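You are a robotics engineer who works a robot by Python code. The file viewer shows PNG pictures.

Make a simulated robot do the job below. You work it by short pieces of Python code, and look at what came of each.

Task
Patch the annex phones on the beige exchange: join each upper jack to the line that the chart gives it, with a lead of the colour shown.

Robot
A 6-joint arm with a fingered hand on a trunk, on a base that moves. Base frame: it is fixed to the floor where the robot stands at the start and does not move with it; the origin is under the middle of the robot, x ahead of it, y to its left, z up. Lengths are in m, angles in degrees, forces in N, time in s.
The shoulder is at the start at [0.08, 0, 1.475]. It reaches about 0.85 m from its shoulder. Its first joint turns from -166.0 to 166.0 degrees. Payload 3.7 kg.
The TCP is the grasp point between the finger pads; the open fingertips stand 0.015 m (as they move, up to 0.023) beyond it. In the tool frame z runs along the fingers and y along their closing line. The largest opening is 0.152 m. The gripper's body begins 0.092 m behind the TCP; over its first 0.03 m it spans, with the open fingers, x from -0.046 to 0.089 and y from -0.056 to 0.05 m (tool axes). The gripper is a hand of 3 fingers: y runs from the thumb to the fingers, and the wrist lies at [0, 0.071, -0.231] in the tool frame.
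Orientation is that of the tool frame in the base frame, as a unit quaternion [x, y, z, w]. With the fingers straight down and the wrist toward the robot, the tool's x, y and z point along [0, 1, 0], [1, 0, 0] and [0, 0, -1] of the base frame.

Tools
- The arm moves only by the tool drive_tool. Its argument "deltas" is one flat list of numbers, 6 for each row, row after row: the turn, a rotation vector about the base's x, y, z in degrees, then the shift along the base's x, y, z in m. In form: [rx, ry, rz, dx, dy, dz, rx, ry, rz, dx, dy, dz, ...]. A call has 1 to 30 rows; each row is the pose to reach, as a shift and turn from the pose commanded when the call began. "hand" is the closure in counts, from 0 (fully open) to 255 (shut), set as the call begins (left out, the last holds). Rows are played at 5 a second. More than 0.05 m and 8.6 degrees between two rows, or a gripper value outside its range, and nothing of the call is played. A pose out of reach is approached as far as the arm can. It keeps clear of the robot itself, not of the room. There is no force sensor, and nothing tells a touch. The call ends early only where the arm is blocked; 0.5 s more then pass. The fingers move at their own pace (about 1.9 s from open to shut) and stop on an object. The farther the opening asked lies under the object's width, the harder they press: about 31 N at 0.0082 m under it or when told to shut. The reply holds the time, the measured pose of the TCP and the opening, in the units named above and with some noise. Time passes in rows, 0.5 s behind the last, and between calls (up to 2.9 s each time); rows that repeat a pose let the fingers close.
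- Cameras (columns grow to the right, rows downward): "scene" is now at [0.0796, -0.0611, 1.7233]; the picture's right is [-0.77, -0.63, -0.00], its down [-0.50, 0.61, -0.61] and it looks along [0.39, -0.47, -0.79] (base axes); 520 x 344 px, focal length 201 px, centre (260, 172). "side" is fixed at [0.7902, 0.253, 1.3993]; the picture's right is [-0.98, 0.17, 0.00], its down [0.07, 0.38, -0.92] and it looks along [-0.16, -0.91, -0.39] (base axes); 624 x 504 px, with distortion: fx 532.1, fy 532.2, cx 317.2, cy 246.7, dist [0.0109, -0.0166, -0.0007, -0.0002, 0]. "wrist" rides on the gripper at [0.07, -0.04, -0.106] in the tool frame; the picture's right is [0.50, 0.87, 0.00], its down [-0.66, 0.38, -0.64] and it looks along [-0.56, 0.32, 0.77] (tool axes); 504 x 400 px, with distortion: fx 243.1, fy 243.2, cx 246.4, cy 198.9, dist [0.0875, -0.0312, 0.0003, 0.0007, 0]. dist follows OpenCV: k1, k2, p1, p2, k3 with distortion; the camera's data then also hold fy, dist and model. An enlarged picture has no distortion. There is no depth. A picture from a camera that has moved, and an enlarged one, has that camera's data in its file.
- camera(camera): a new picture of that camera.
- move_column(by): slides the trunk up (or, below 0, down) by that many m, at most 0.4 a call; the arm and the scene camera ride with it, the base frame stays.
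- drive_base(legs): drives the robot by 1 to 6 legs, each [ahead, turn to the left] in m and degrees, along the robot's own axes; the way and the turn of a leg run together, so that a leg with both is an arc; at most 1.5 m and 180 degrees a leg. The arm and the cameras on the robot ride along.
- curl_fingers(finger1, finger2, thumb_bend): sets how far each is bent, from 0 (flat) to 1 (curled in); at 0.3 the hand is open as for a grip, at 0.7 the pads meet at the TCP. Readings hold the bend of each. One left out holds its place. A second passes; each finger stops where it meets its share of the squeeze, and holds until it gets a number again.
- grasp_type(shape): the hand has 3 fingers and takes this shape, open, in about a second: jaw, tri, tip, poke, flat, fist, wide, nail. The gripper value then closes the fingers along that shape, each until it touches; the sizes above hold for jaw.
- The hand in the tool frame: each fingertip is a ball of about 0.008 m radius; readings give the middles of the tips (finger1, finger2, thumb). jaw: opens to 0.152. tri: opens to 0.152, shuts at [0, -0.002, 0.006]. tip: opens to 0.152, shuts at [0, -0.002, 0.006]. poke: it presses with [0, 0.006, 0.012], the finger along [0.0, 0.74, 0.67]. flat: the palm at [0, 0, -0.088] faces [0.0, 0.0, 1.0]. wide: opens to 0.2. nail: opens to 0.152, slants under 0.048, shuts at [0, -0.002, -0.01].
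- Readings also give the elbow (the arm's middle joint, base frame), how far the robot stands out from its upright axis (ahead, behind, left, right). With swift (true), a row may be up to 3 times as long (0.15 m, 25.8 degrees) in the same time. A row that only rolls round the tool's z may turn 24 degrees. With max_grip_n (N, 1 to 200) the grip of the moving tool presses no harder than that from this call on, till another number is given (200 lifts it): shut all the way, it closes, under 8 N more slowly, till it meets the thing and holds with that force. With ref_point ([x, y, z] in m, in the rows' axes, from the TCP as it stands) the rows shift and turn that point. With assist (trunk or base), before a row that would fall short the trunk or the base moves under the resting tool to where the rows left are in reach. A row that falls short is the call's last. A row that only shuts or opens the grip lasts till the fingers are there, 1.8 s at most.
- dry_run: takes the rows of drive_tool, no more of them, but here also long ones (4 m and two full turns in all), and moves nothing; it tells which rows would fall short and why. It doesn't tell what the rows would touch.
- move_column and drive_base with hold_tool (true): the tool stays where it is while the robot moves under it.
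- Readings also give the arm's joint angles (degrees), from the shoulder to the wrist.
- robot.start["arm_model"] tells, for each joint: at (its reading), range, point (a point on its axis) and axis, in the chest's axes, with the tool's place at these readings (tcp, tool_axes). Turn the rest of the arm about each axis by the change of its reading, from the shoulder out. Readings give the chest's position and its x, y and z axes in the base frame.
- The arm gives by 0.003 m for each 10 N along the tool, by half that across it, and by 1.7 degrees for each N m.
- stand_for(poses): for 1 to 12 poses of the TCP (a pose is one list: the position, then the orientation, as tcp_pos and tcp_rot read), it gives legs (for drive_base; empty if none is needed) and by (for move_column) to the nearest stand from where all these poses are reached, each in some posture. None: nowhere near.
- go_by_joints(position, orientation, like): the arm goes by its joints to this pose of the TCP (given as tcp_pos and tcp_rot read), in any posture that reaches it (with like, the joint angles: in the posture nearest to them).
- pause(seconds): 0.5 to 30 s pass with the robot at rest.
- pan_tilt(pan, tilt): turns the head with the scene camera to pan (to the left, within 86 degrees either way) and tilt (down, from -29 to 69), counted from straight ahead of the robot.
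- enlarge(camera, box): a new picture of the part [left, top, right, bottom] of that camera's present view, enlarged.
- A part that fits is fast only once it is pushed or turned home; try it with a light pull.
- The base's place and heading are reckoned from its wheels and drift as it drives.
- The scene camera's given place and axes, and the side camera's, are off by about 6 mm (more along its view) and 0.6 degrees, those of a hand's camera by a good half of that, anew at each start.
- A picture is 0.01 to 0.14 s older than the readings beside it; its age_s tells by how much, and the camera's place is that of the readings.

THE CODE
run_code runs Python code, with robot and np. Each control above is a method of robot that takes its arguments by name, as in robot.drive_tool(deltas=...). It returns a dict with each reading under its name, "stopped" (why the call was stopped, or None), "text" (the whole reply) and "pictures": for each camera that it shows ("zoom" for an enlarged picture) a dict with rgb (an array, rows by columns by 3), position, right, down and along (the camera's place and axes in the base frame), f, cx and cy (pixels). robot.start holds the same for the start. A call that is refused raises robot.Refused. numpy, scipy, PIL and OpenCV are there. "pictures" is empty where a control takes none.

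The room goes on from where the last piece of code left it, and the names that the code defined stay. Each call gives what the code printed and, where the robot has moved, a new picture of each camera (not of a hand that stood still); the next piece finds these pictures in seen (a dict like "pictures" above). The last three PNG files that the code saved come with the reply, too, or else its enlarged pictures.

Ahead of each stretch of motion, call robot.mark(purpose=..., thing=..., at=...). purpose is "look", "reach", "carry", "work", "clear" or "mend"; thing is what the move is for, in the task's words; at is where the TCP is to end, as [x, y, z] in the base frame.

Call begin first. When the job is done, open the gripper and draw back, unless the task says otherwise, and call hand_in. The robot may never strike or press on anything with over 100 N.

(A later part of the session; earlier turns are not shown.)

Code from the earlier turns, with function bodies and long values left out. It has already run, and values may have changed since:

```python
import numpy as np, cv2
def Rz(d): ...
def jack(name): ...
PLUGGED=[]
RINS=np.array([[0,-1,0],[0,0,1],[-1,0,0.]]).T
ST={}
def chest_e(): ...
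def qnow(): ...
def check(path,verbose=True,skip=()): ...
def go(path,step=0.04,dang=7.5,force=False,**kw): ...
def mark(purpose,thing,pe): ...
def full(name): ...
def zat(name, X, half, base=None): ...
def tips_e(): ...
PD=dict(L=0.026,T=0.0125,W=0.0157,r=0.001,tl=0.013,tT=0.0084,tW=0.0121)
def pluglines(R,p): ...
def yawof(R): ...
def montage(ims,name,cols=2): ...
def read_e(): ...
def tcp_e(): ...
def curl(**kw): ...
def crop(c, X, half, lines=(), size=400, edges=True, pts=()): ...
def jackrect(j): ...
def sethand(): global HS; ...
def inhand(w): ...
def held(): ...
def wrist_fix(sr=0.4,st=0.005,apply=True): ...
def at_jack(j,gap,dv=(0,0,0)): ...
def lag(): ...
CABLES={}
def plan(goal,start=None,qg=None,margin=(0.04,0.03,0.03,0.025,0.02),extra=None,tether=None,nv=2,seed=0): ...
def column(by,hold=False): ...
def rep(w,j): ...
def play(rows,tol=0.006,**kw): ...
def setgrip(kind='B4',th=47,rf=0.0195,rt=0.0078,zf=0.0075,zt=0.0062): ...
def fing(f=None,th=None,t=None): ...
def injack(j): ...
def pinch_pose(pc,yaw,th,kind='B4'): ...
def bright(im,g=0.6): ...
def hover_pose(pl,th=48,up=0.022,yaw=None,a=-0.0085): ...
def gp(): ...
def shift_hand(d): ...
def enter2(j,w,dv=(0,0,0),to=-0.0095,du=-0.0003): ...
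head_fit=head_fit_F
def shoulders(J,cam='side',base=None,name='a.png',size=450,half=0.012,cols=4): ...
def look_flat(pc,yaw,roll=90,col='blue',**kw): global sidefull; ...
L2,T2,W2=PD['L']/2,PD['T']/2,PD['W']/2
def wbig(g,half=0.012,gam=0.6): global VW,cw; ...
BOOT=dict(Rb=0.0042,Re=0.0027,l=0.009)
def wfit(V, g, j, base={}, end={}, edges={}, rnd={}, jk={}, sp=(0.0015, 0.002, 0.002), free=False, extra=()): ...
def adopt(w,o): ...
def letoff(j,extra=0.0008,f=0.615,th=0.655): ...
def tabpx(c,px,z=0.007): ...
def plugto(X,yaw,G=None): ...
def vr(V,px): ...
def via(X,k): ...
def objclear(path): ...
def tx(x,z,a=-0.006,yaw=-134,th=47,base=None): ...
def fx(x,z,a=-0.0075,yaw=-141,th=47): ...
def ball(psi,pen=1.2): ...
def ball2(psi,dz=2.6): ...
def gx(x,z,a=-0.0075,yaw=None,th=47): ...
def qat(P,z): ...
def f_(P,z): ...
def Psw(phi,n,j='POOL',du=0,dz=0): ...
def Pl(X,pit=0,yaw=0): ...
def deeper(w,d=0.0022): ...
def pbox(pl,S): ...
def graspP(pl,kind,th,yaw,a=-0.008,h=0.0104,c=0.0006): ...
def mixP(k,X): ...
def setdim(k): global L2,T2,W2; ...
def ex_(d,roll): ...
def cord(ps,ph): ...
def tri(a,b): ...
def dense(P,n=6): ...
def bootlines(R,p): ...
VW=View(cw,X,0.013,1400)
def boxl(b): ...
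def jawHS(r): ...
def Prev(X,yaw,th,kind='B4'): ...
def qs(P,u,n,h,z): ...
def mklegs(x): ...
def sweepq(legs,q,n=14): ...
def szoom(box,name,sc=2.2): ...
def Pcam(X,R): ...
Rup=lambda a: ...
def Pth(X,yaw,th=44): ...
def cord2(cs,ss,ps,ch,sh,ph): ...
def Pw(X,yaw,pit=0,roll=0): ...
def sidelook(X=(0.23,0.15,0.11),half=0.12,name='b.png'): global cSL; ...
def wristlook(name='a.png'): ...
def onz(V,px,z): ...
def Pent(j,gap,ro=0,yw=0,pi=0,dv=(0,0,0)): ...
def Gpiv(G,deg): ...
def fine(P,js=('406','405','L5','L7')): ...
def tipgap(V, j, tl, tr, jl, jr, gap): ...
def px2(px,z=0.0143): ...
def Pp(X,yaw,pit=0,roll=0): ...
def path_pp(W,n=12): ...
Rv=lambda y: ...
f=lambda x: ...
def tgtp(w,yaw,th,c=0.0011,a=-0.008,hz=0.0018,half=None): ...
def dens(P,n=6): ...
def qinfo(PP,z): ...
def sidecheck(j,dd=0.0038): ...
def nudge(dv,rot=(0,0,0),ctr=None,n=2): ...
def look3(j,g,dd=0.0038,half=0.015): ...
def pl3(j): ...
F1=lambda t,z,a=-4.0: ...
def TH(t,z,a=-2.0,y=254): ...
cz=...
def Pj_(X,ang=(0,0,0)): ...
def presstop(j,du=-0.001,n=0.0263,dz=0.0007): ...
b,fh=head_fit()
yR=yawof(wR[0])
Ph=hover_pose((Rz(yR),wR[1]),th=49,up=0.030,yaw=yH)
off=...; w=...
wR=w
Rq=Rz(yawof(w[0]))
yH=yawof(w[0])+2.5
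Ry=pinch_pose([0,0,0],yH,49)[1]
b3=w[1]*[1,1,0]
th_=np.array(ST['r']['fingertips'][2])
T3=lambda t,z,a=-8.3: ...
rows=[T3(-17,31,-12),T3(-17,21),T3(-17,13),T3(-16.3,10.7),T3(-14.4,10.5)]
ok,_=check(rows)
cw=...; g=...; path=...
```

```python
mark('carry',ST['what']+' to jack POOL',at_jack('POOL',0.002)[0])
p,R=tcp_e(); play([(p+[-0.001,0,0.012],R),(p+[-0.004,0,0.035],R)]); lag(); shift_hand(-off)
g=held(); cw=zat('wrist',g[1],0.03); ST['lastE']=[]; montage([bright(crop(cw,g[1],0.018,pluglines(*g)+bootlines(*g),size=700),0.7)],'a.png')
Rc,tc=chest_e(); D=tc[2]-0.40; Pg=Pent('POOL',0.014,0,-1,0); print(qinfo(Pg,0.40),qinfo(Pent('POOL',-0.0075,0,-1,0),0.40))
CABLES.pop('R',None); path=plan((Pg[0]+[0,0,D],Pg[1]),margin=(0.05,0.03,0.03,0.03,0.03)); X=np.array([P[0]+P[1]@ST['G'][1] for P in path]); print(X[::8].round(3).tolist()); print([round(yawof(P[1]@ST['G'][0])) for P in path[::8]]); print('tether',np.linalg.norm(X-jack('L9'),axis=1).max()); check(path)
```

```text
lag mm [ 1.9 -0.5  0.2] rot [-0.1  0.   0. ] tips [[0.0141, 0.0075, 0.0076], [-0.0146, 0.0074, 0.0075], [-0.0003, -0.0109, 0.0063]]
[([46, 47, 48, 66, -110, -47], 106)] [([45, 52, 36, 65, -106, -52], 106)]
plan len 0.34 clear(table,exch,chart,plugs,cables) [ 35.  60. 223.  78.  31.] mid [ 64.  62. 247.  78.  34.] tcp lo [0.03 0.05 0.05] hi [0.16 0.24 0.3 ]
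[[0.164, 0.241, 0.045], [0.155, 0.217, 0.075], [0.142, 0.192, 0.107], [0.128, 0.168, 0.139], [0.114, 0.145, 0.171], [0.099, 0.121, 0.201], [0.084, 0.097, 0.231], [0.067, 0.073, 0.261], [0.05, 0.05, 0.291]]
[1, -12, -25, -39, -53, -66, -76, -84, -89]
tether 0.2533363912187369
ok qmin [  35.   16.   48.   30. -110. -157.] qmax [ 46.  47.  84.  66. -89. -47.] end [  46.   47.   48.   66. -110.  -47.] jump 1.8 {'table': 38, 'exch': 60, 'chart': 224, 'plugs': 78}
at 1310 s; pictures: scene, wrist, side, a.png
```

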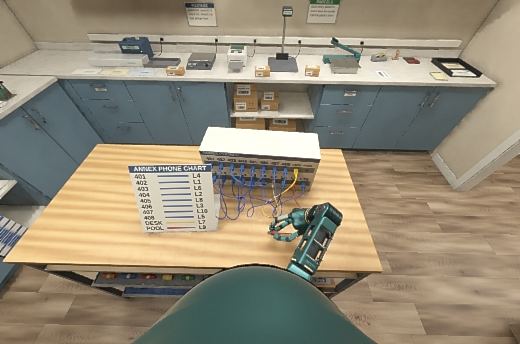

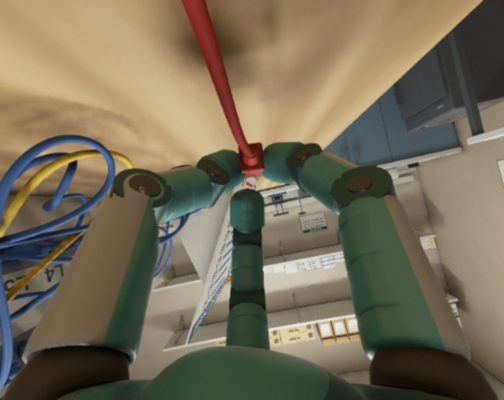

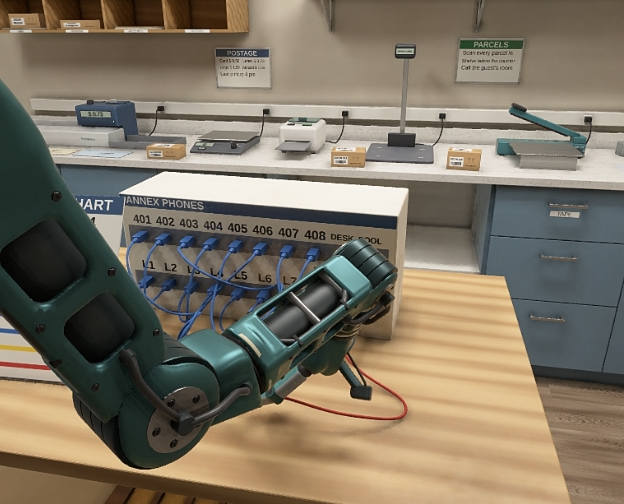

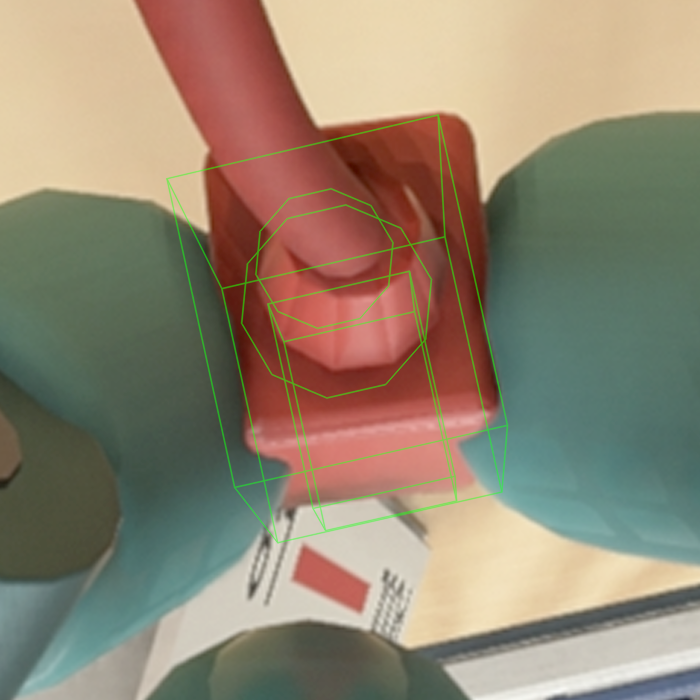

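```python
go(path,step=0.03,dang=6); lag()
hb=full('scene'); cz=zat('scene',[0.03,0.12,0.12],0.19,hb); cs=zat('side',[0.03,0.1,0.16],0.19); ST['lastE']=[]
montage([crop(cz,np.array([0.03,0.12,0.12]),0.19,[],size=760),crop(cs,np.array([0.03,0.1,0.16]),0.19,[],size=760)],'a.png')
```

```text
ok qmin [  35.   16.   48.   30. -110. -157.] qmax [ 46.  47.  84.  66. -89. -47.] end [  46.   47.   48.   66. -110.  -47.] jump 1.8 {'table': 38, 'exch': 60, 'chart': 224, 'plugs': 78}
lag mm [-2.1 -0.  -1.3] rot [ 0.1 -0.4 -0. ] tips [[0.0153, 0.0083, 0.0084], [-0.0146, 0.0074, 0.0075], [-0.0003, -0.0109, 0.0063]]
at 1315 s; pictures: scene, wrist, side, a.png
```

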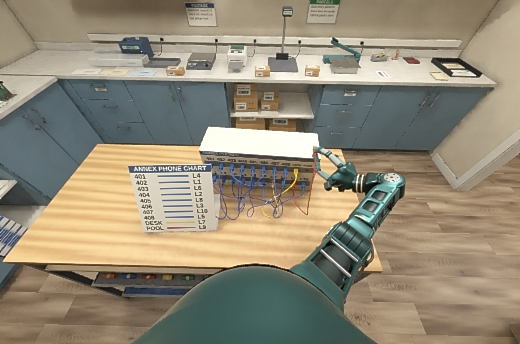

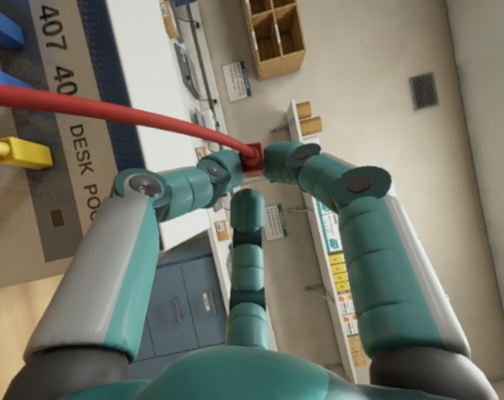

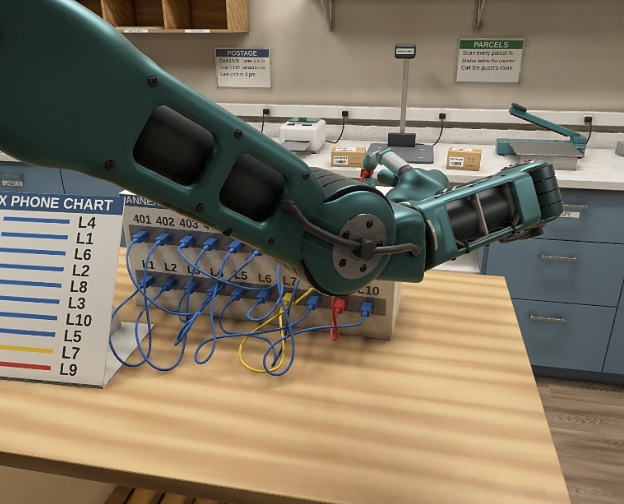

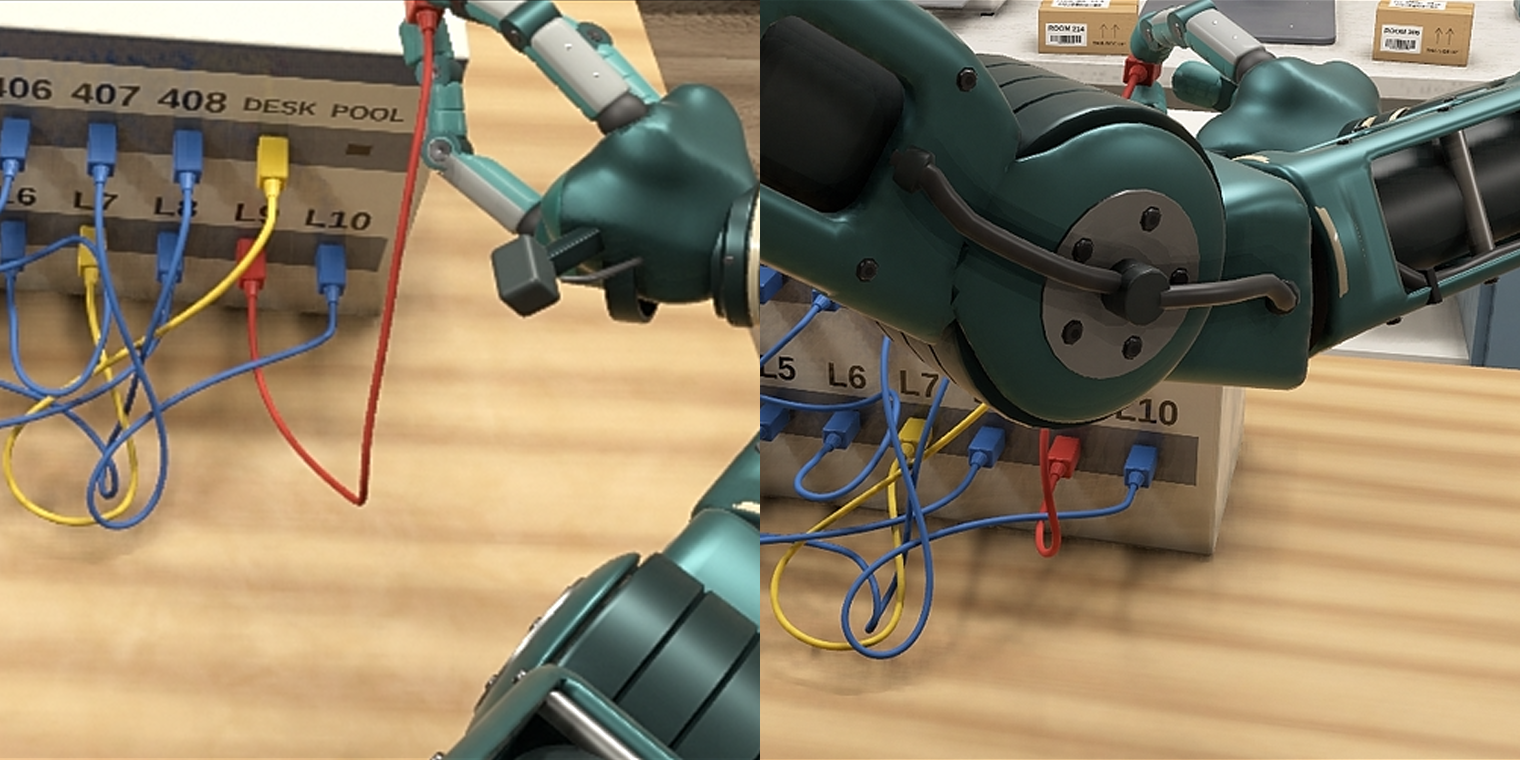

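```python
wrist_fix(sr=0.5,st=0.005); rep(held(),'POOL'); column(-(held()[1][2]-jack('POOL')[2])); lag(); wrist_fix(sr=0.5,st=0.004); g=held(); rep(g,'POOL'); print(chest_e()[1],qnow().round()); wbig(g,half=0.014)
cs=zat('side',g[1],0.035); b,fh=head_fit(); cz=zat('scene',g[1],0.04,b); cz=cz.moved(*fh) if fh is not None else cz
print('pred base',[VW.proj(np.array([[-L2,BOOT['Rb']*np.cos(k*np.pi/5),BOOT['Rb']*np.sin(k*np.pi/5)]])@g[0].T+g[1])[0].round().tolist() for k in range(5)])
```

```text
face: n 9 inl 9 med 0.11 rot [-0.03 -0.34  0.02] shift mm [ 0.15  0.99 -1.59]
   tip-jack [  0.21  15.   151.14] angles [ 0.3 -1.   0. ]
lag mm [-0.6 -0.8  1.9] rot [ 0.1  0.2 -0. ] tips [[0.0153, 0.0083, 0.0084], [-0.0146, 0.0074, 0.0075], [-0.0003, -0.0109, 0.0063]]
face: n 9 inl 9 med 0.15 rot [0.09 0.08 0.03] shift mm [ 0.37 -0.71  2.13]
   tip-jack [ 0.66 14.3   1.86] angles [ 0.3 -1.  -0.1]
[0.1908 0.682  0.4022] [  47.   47.   47.   66. -110.  -48.]
face: n 48 inl 48 med 0.17 rot [-0.05 -0.08  0.09] shift mm [-0.26  5.6   1.98]
pred base [[912.0, 547.0], [897.0, 698.0], [797.0, 812.0], [649.0, 846.0], [510.0, 787.0]]
at 1318 s; pictures: scene, wrist, side, a.png
```

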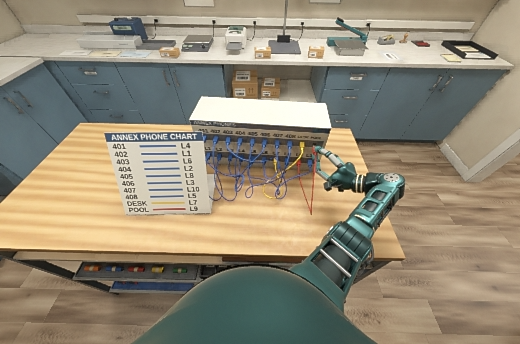

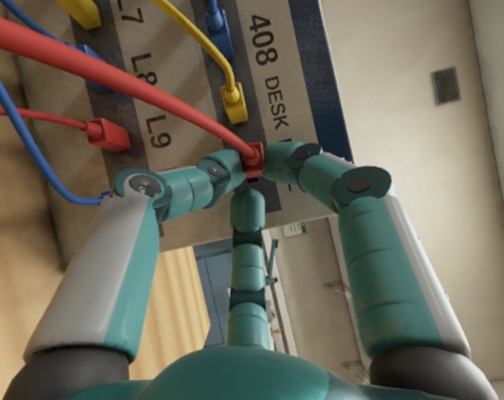

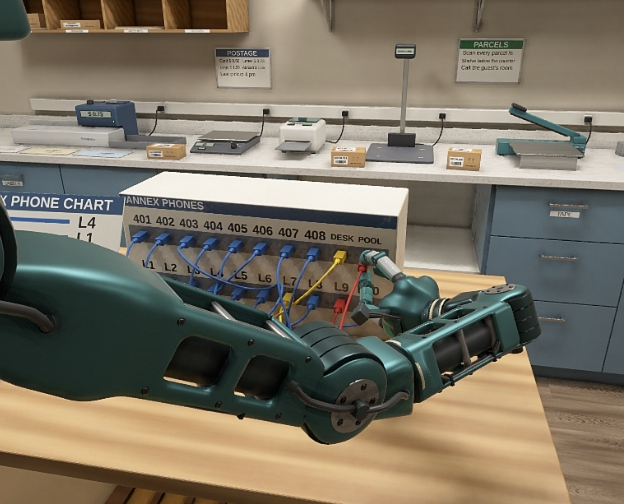

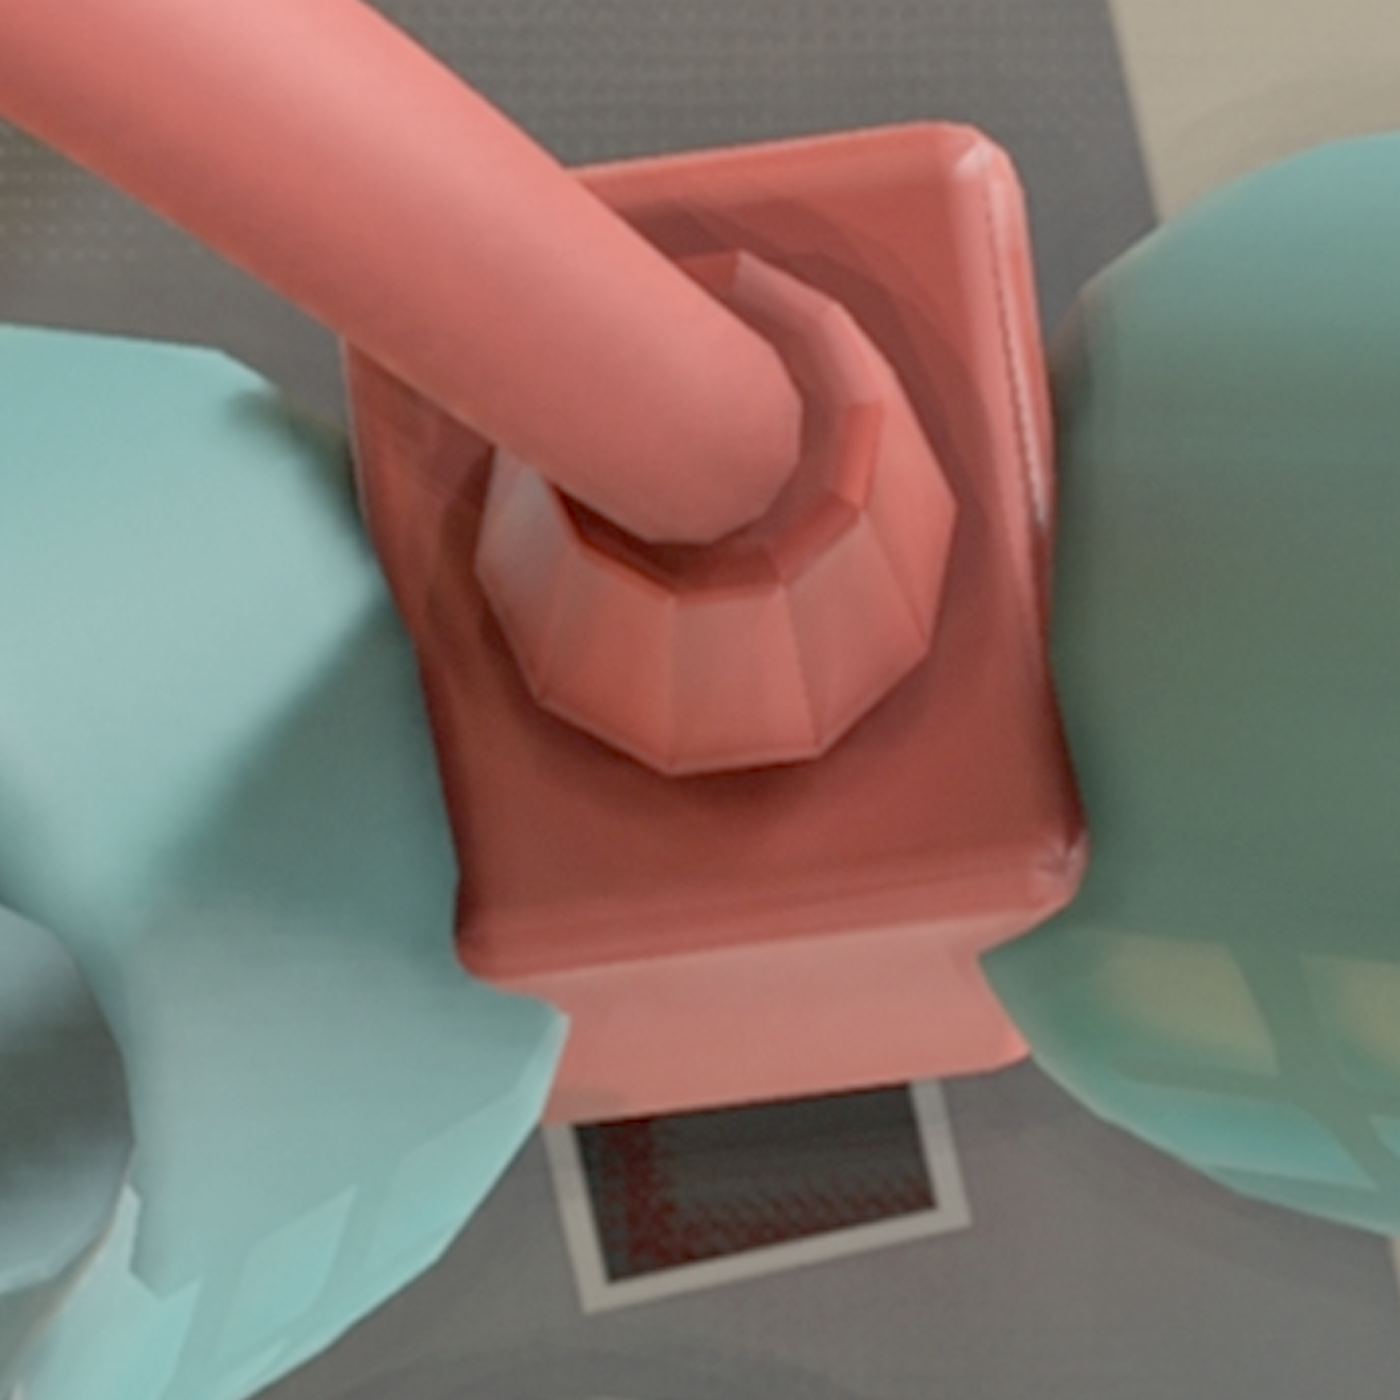

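```python
w,o=wfit(VW,g,'POOL',base={0:(957,510),1:(928,652),2:(818,757),3:(670,775),4:(538,703),5:(474,568)},end={8:(741,251),9:(833,303),0:(882,403),1:(861,510),2:(781,586),3:(674,601),4:(580,545)},edges={'-0-':[(600,166),(750,146),(900,125)],'+0+':[(580,1122),(780,1096),(980,1071)],'-+0':[(1030,225),(1048,360)],'--0':[(344,370),(354,460)]},jk={(-1,1,1):(972,1225),(-1,-1,1):(586,1314),(-1,1,0):(938,1209),(-1,-1,0):(607,1283)},sp=(0.003,0.003,0.002))
wd=w; Xc=wd[1]-wd[0][:,0]*0.012
montage([bright(crop(cs,Xc,0.015,pluglines(*wd)+bootlines(*wd),size=700,edges=False),0.6),bright(crop(cz,wd[1]+wd[0][:,0]*0.008,0.03,pluglines(*wd)+bootlines(*wd)+jackrect('POOL'),size=700,edges=False),0.6)],'a.png',cols=2)
```

```text
res [0.3, -0.5, 0.3, 0.8, 0.2, 0.3, -0.1, 0.5, 0.0, 0.5, 0.2, 0.4, -0.1, 0.3, 0.8, 0.3, 0.1, -0.1, 0.1, -0.1, 0.1, -0.4, -0.3, -0.7, -0.7, 0.2, 0.7, 0.5, -0.0, 0.2, -0.1, -0.1, -0.5, -0.9, 0.3, 0.6, 0.1, 0.3, -0.3, 0.3, 0.7, -0.7, -0.6, 0.1]
cam off [-0.01  0.08 -0.14] boot [4.49 3.   9.94] sd [0.2 0.1 0.2 0.5 0.1 0.1]
   tip-jack [ 1.8  14.34  1.62] angles [ 5.8 -0.8 -1.7]
   pinch in plug [[-7.7, 12.3, 3.0], [-7.6, -12.5, 4.3]]
at 1318 s; pictures: a.png
```

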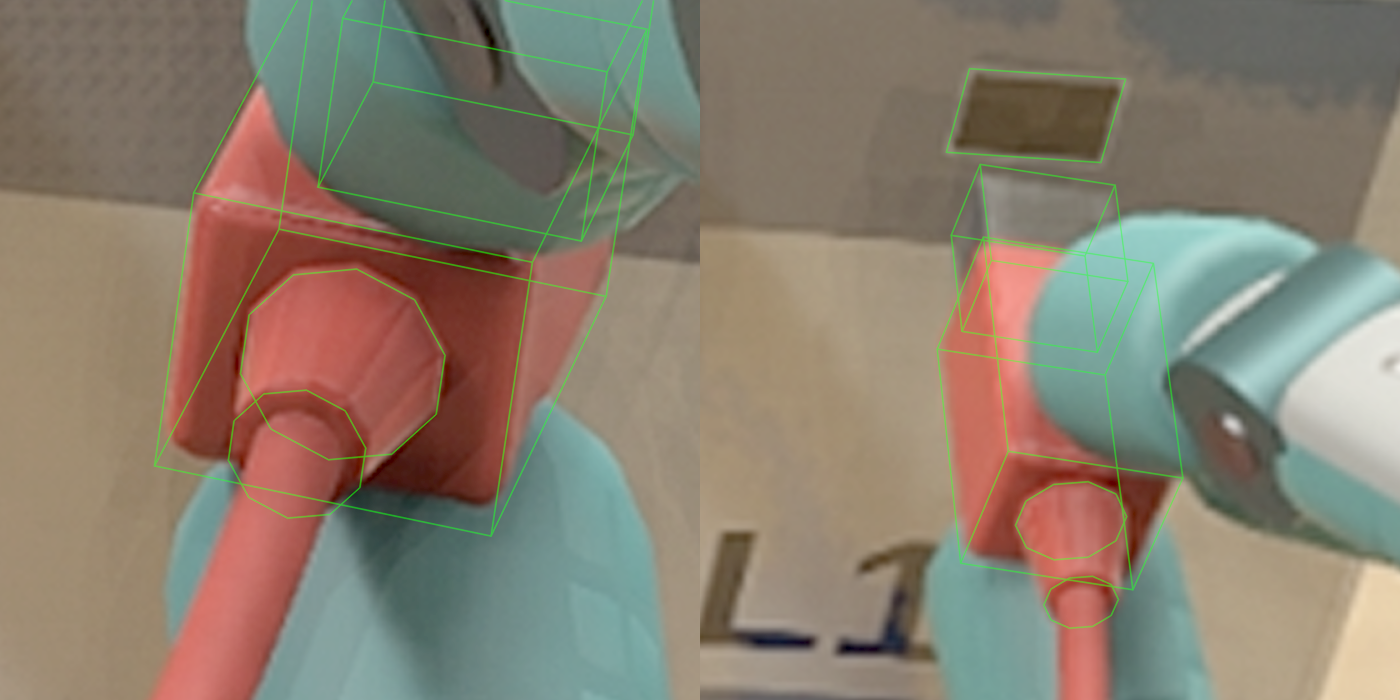

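```python
adopt(deeper(w,0.0005),o); P=Pent('POOL',0.0022,0.5,-0.8,-0.3,dv=(0,0,0.0002)); go([P],step=0.006,dang=2.5); lag(); wrist_fix(sr=0.3,st=0.003); rep(held(),'POOL')
okk=enter2('POOL',held(),dv=(0.0002,0,0.0002),to=-0.0088,du=0.0008); print(okk); g=sidecheck('POOL',dd=0.0005)
```

```text
ok qmin [  46.   49.   45.   62. -107.  -51.] qmax [  46.   49.   45.   62. -107.  -51.] end [  46.   49.   45.   62. -107.  -51.] jump 4.2 {'table': 98, 'exch': 13, 'chart': 372, 'plugs': 33}
lag mm [-1.1 -0.5  0.3] rot [-0.   0.1  0. ] tips [[0.0153, 0.0083, 0.0084], [-0.0146, 0.0074, 0.0075], [-0.0003, -0.0109, 0.0063]]
face: n 8 inl 8 med 0.17 rot [0.04 0.07 0.05] shift mm [-0.09 -0.24  0.06]
   tip-jack [0.05 1.98 0.11] angles [ 0.4 -0.8 -0.3]
lag mm [-0.   1.1  0.1] rot [-0.1  0.  -0. ] tips [[0.0153, 0.0083, 0.0084], [-0.0146, 0.0074, 0.0075], [-0.0003, -0.0109, 0.0063]]
held back mm 1.3
lag mm [-0.   4.3 -0.3] rot [-0.1 -0.   0.3] tips [[0.0132, 0.0084, 0.0069], [-0.0146, 0.0074, 0.0075], [0.0001, -0.0128, 0.0068]]
True
face: n 8 inl 8 med 0.16 rot [ 0.02 -0.01  0.17] shift mm [-0.27  0.55 -0.49]
   tip-jack [ 1.22 -3.84 -0.34] angles [ 0.4 -0.6 -0.4]
actual-cmd [ 0.12  4.92 -0.53]
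face: n 47 inl 47 med 0.17 rot [-0.04 -0.08  0.08] shift mm [-0.79  5.09  2.29]
at 1321 s; pictures: scene, wrist, side, a.png
```

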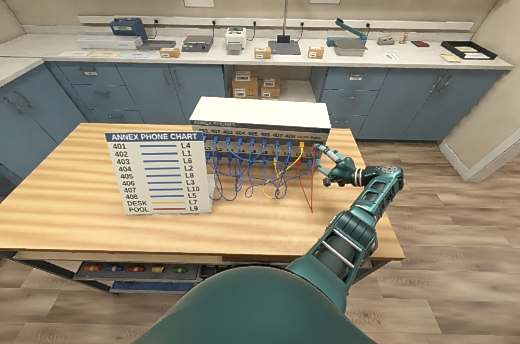

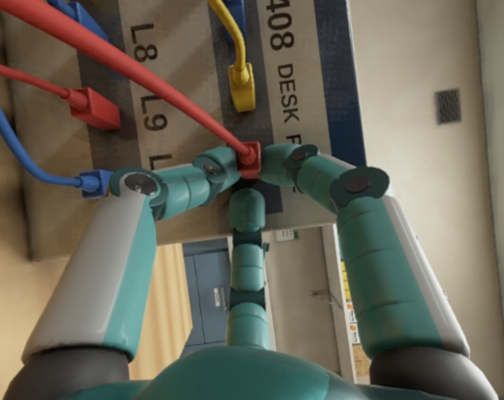

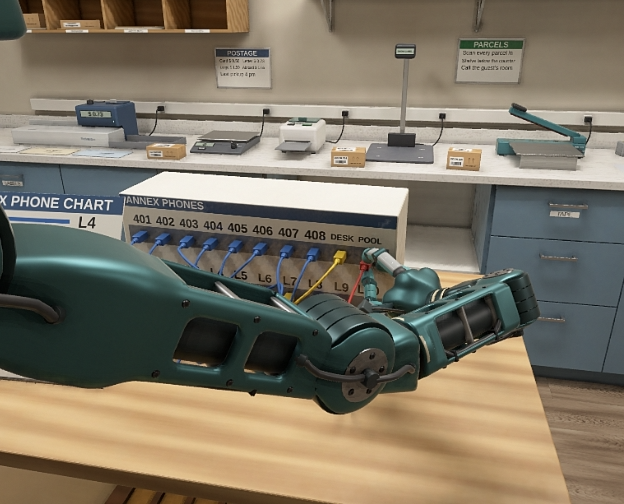

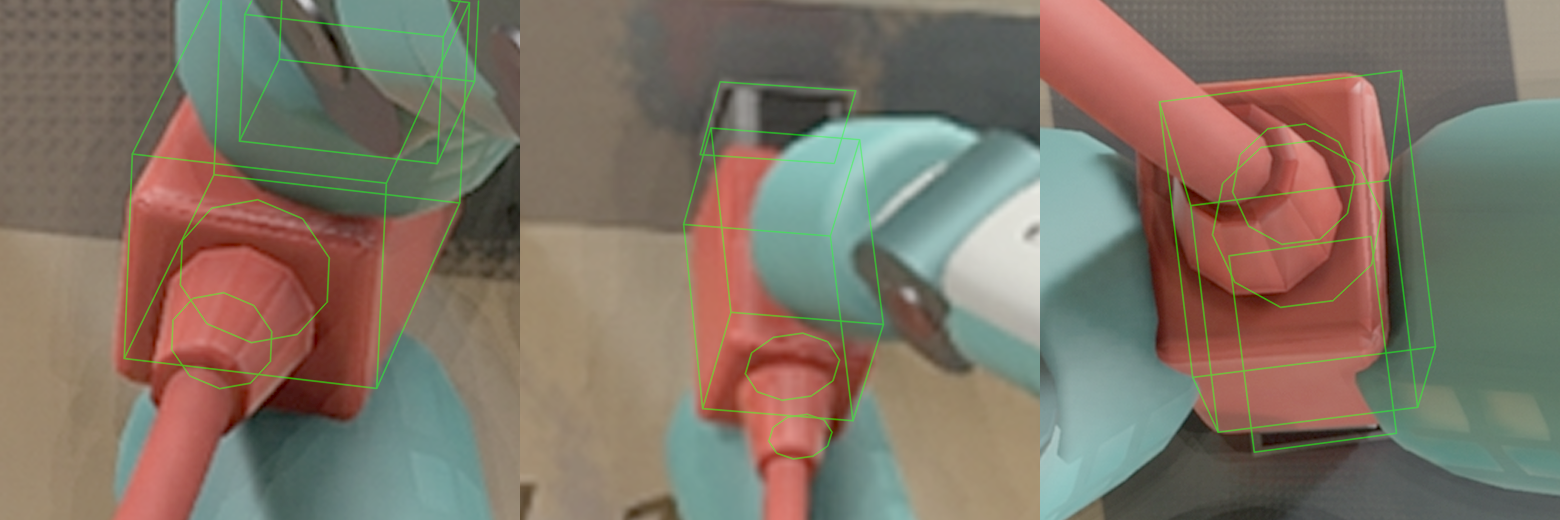

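```python
c0=held()[1]+[0.001,0.012,-0.0028]; nudge((-0.0020,0.0008,0.0028),rot=(-5,0,0),ctr=c0,n=3)
cmd0=ST['cmd']; tb0=ST['tbe'].copy(); ST['cmd']=read_e(); wrist_fix(sr=0.4,st=0.003); ST['act']=ST['cmd']; print('actual-cmd',((ST['cmd'][0]-cmd0[0])*1e3).round(1))
wj=(RINS,jack('POOL')+[0,L2+PD['tl']-0.0065,0]); print('tips',((tips_e()-wj[1])@RINS*1e3).round(1).tolist()); look3('POOL',wj,dd=0.0005); ST['cmd']=cmd0; ST['tbe']=tb0
```

```text
ok qmin [  45.   51.   40.   58. -106.  -53.] qmax [  45.   52.   45.   60. -105.  -52.] end [  45.   51.   45.   58. -106.  -52.] jump 2.3 {'table': 100, 'exch': 3, 'chart': 372, 'plugs': 33}
lag mm [-0.4  1.  -2. ] rot [-0.1  0.   0.2] tips [[0.0123, 0.0076, 0.0066], [-0.0146, 0.0074, 0.0075], [-0.0007, -0.013, 0.0078]]
face: n 8 inl 8 med 0.11 rot [ 0.09 -0.07 -0.02] shift mm [1.07 0.12 0.79]
actual-cmd [ 0.6  1.2 -1.4]
tips [[-7.8, 12.2, 4.5], [7.4, -2.8, 20.9], [-7.4, -12.2, 3.4]]
at 1322 s; pictures: scene, wrist, side, a.png
```

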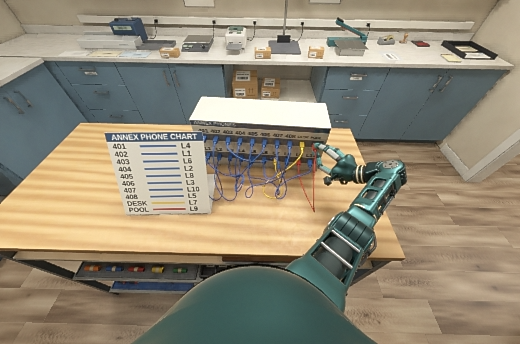

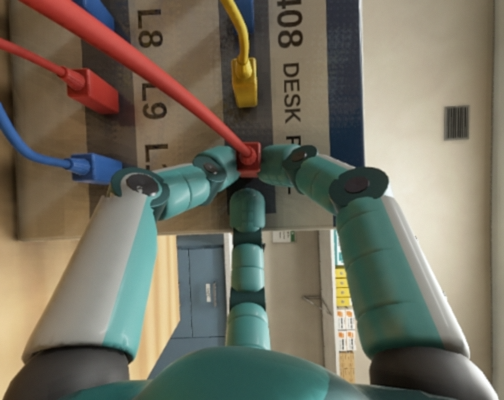

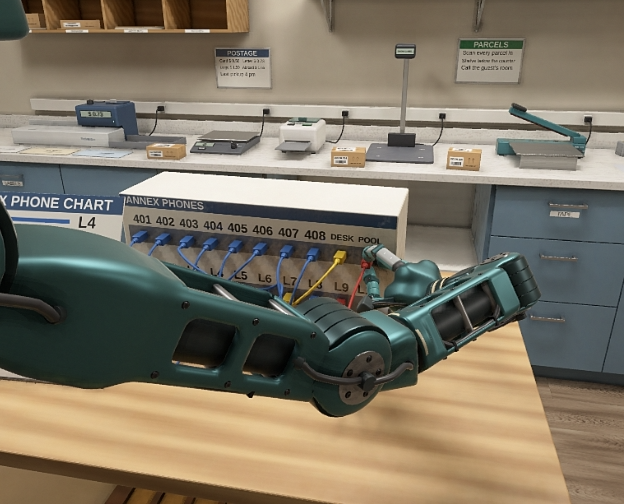

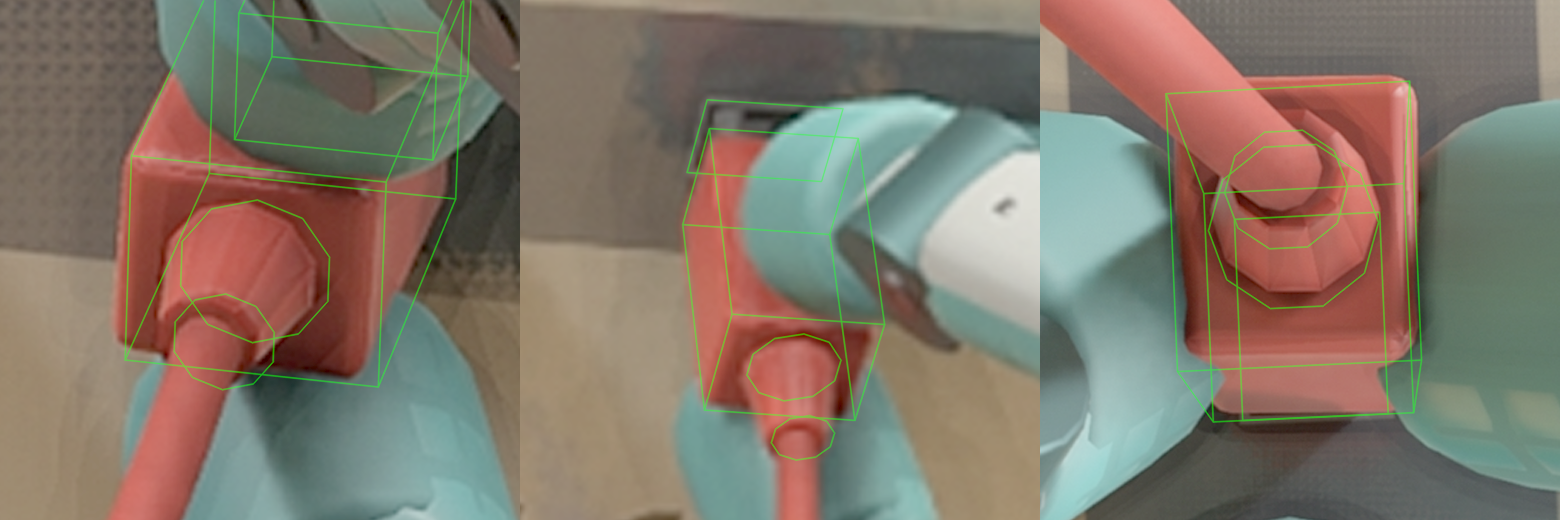

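```python
p,R=tcp_e(); play([(p+[0,0.0006,0],R)],tol=0.012); fing(f=0.607,th=0.665); wrist_fix(sr=0.4,st=0.003)
p,R=tcp_e(); a=p+R@gp(); b_=jack('POOL')+[0.0003,0.043,0]; print('gp now',((a-jack('POOL'))*1e3).round(1))
mark('work',ST['what']+': press home in POOL',b_-R@gp()+[0,-0.009,0])
rows=[(a+(b_-a)*np.array([s*s,s,s*s])-R@gp(),R) for s in (0.55,1)]; ok,_=check(rows)
if ok:
    play(rows); lag(); wrist_fix(sr=0.4,st=0.003)
    p,R=tcp_e(); print('gp',((p+R@gp()-jack('POOL'))*1e3).round(1)); look3('POOL',wj,dd=0.0005)
```

```text
face: n 6 inl 6 med 0.08 rot [ 0.01 -0.01  0.02] shift mm [ 1.62 -0.96 -0.56]
gp now [-4.2 25.6  1.5]
ok qmin [  45.   46.   52.   59. -110.  -49.] qmax [  45.   48.   56.   59. -108.  -47.] end [  45.   46.   56.   59. -110.  -47.] jump 5.2 {'table': 99, 'exch': 12, 'chart': 365, 'plugs': 29}
lag mm [-1.   0.4 -1.1] rot [-0.1  0.   0. ] tips [[0.0237, 0.0141, 0.0056], [-0.0146, 0.0074, 0.0075], [0.0003, -0.0156, 0.0064]]
face: n 8 inl 8 med 0.09 rot [ 0.05  0.04 -0.03] shift mm [-0.76  0.68 -0.5 ]
gp [-0.5 43.7 -0.6]
at 1325 s; pictures: scene, wrist, side, a.png
```

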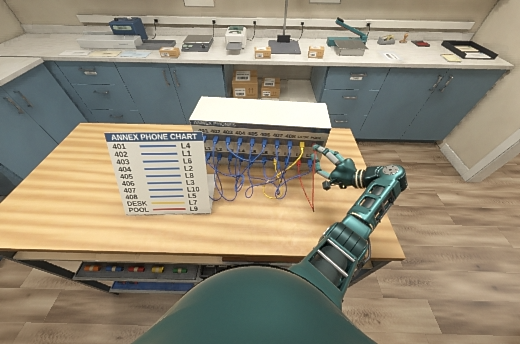

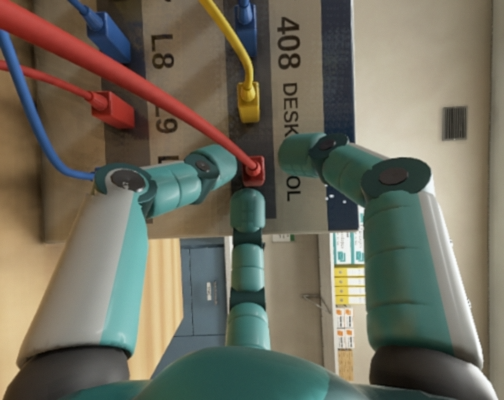

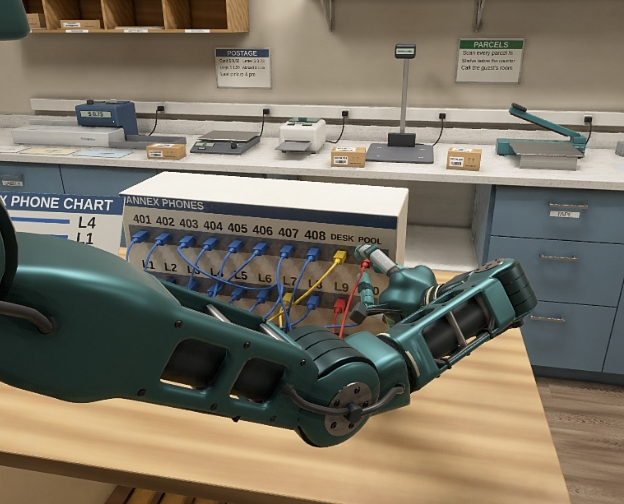

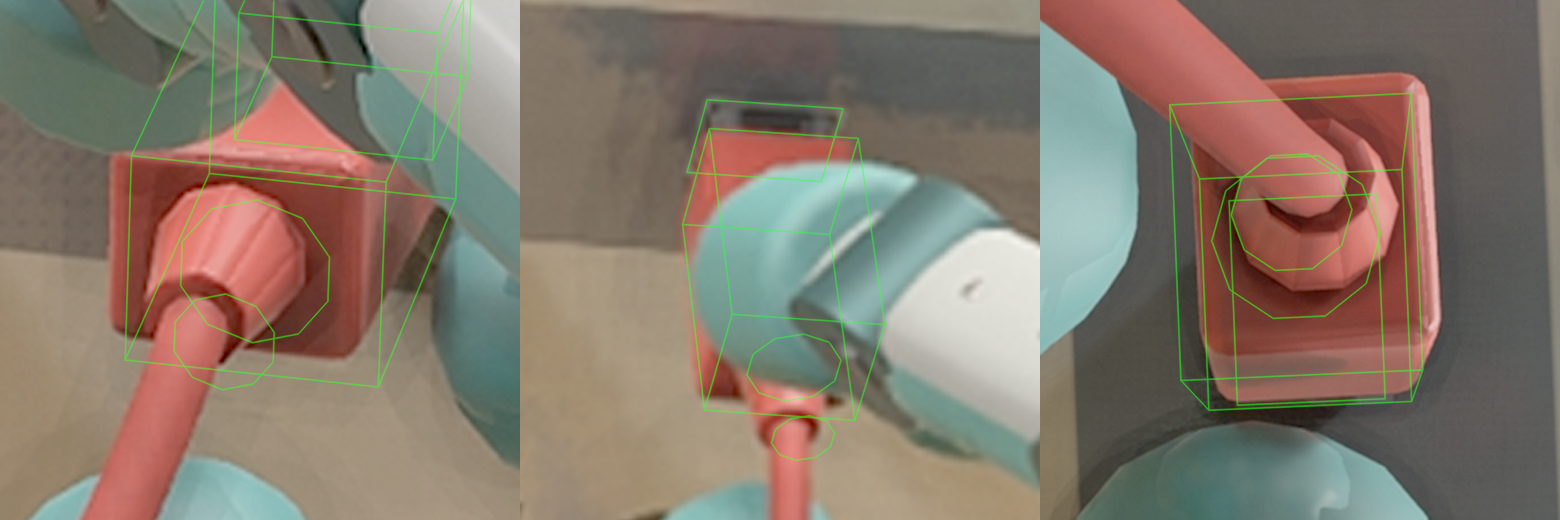

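```python
presstop('POOL',du=0.0018,n=0.0258,dz=0.0003)
def pl3(j,dd=0.0038):
    cmd0=ST['cmd']; tb0=ST['tbe'].copy(); ST['cmd']=read_e(); wrist_fix(sr=0.5,st=0.003); p,R=tcp_e(); print('gp-jack',((p+R@gp()-jack(j))*1e3).round(1),'cmd',((cmd0[0]+cmd0[1]@gp()-jack(j))*1e3).round(1)); ST['act']=ST['cmd']
    look3(j,injack(j),dd=dd); ST['cmd']=cmd0; ST['tbe']=tb0
pl3('POOL',0.0005)
```

```text
lag mm [ 0.1 -0.1  1.1] rot [-0.5  0.1  0.1] tips [[0.0077, 0.0041, 0.0041], [-0.0146, 0.0074, 0.0075], [0.0005, -0.0099, 0.0068]]
ok qmin [  44.   47.   49.   58. -109.  -50.] qmax [  45.   50.   53.   59. -107.  -48.] end [  44.   50.   49.   58. -107.  -50.] jump 1.9 {'table': 101, 'exch': 3, 'chart': 366, 'plugs': 28}
lag mm [-1.5 11.8  2.6] rot [-0.7 -0.3  0.7] tips [[0.0077, 0.0041, 0.0041], [-0.0146, 0.0074, 0.0075], [-0.0004, -0.0093, 0.0076]]
face: n 8 inl 8 med 0.11 rot [ 0.28 -0.01  0.01] shift mm [-0.92 -0.96  0.16]
gp-jack [-0.6 36.8  2.4] cmd [ 1.8 25.8  0.3]
at 1328 s; pictures: scene, wrist, side, a.png
```

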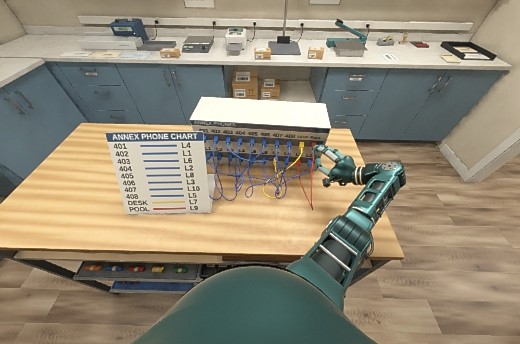

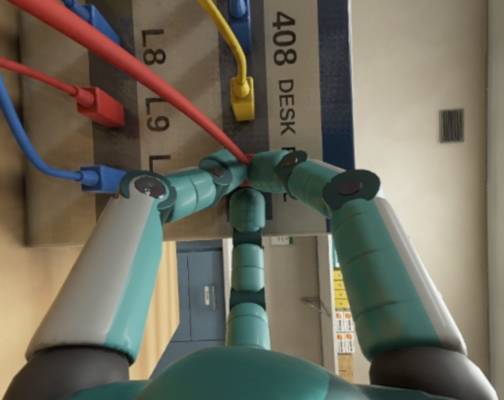

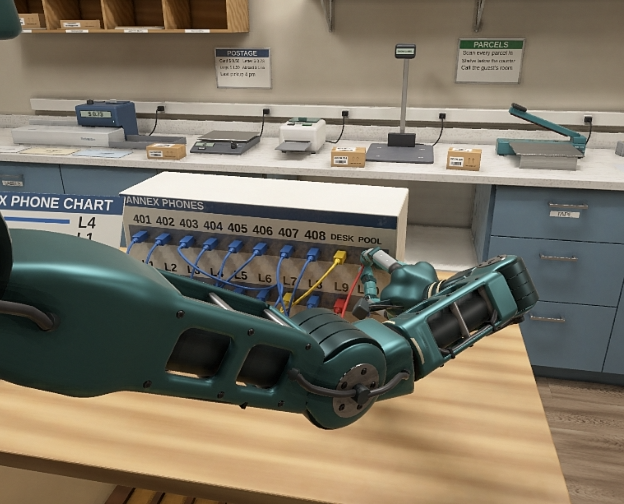

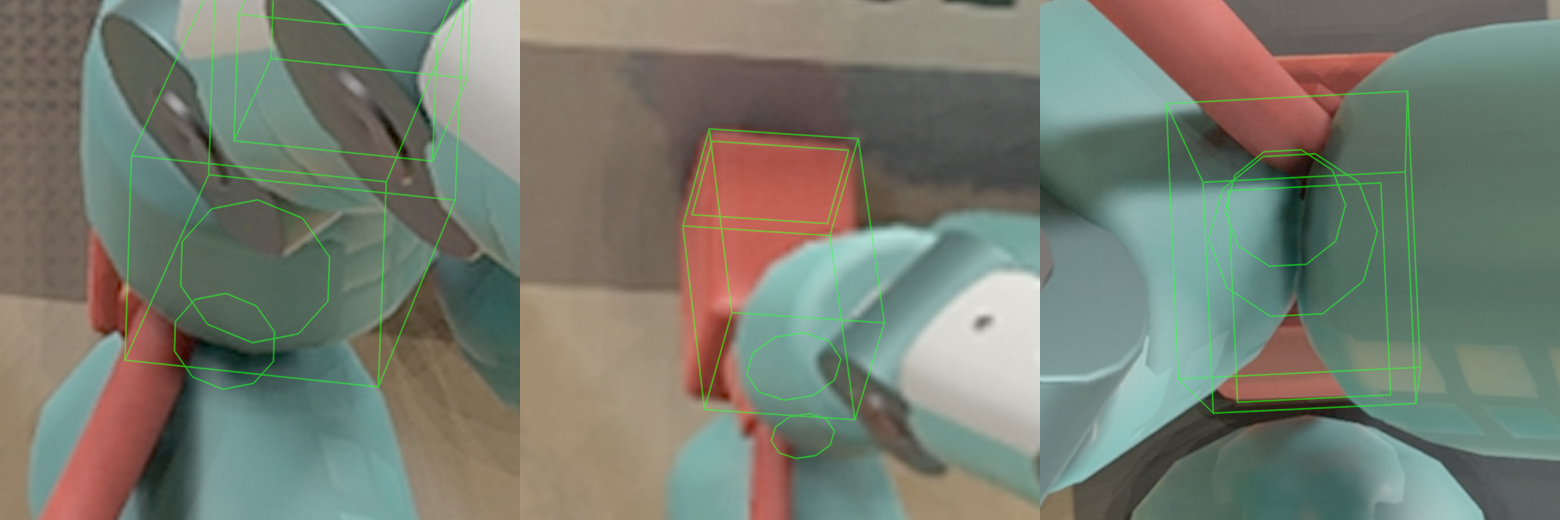

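```python
p,R=tcp_e(); play([(p+[-0.002,0.0004,-0.0007],R),(p+[-0.004,0.0008,-0.0012],R)],tol=0.014); lag(); pl3('POOL',0.0005)
```

```text
lag mm [-2.6  9.6  1.8] rot [-0.7 -0.3  0.8] tips [[0.0077, 0.0047, 0.0035], [-0.0146, 0.0074, 0.0075], [0.0001, -0.0088, 0.0076]]
face: n 8 inl 8 med 0.11 rot [ 0.14  0.04 -0.03] shift mm [ 1.58 -0.01  0.88]
gp-jack [-3.3 36.3  1.5] cmd [-2.2 26.6 -0.9]
at 1329 s; pictures: scene, wrist, side, a.png
```

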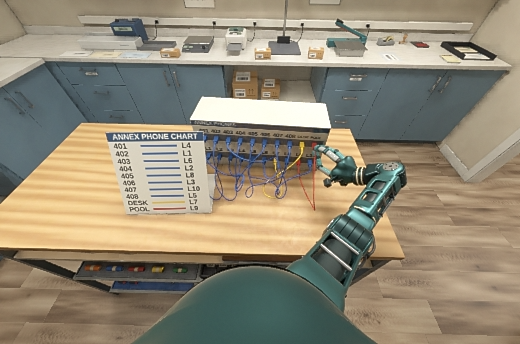

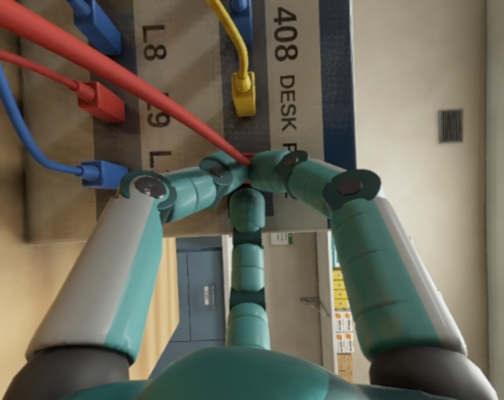

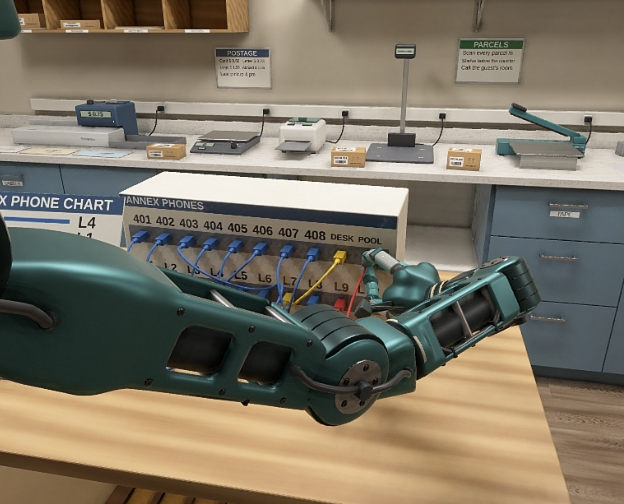

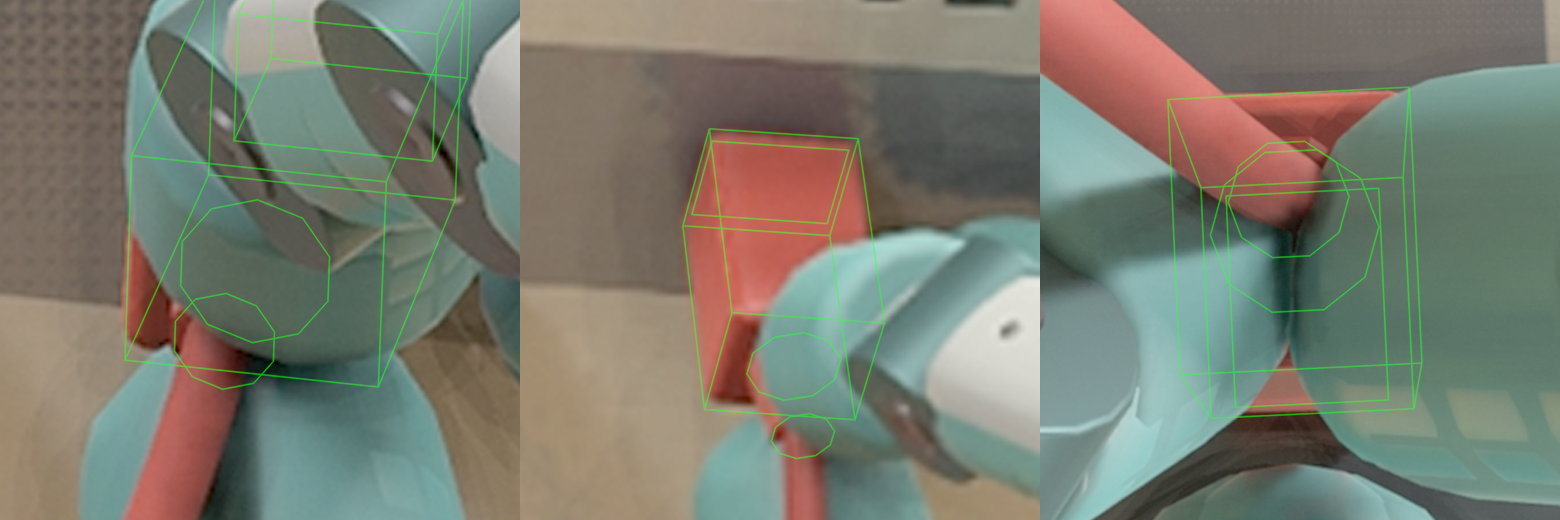

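```python
letoff('POOL',extra=0.0003,f=0.60,th=0.66)
p,R=tcp_e(); rows=[(p+[-0.012,0.004,0],R),(p+[-0.028,0.009,0.001],R),(p+[-0.04,0.012,0.004],R)]; ok,_=check(rows)
if ok: play(rows); lag(); column(0.165)
setdim(1.0); b,fh=head_fit(); hb=b.moved(*fh); sidefull=full('side'); print(chest_e()[1],len(PLUGGED))
UP=['401','402','403','404','405','406','407','408','DESK','POOL']; LO=['L%d'%i for i in range(1,11)]
shoulders(UP+LO,'scene',hb,name='a.png',size=300,cols=5); shoulders(LO,'side',sidefull,name='b.png',size=300,cols=5)
```

```text
lag mm [-0.9  0.5  0.5] rot [-0.4 -0.   0.3] tips [[0.0084, 0.0039, 0.0041], [-0.0146, 0.0074, 0.0075], [0.0001, -0.0088, 0.0076]]
ok qmin [  47.   49.   42.   57. -109.  -55.] qmax [  49.   53.   50.   58. -109.  -50.] end [  49.   53.   42.   57. -109.  -55.] jump 4.1 {'table': 99, 'exch': 18, 'chart': 380, 'plugs': 5}
lag mm [ 0.1 -0.8  1.8] rot [-0.2 -0.1  0.1] tips [[0.0238, 0.014, 0.0059], [-0.0146, 0.0074, 0.0075], [0.0, -0.0169, 0.0053]]
face: n 58 inl 58 med 0.17 rot [-0.06 -0.08  0.08] shift mm [-1.31  5.39  1.52]
[0.1899 0.683  0.5662] 20
at 1334 s; pictures: scene, wrist, side, a.png, b.png
```

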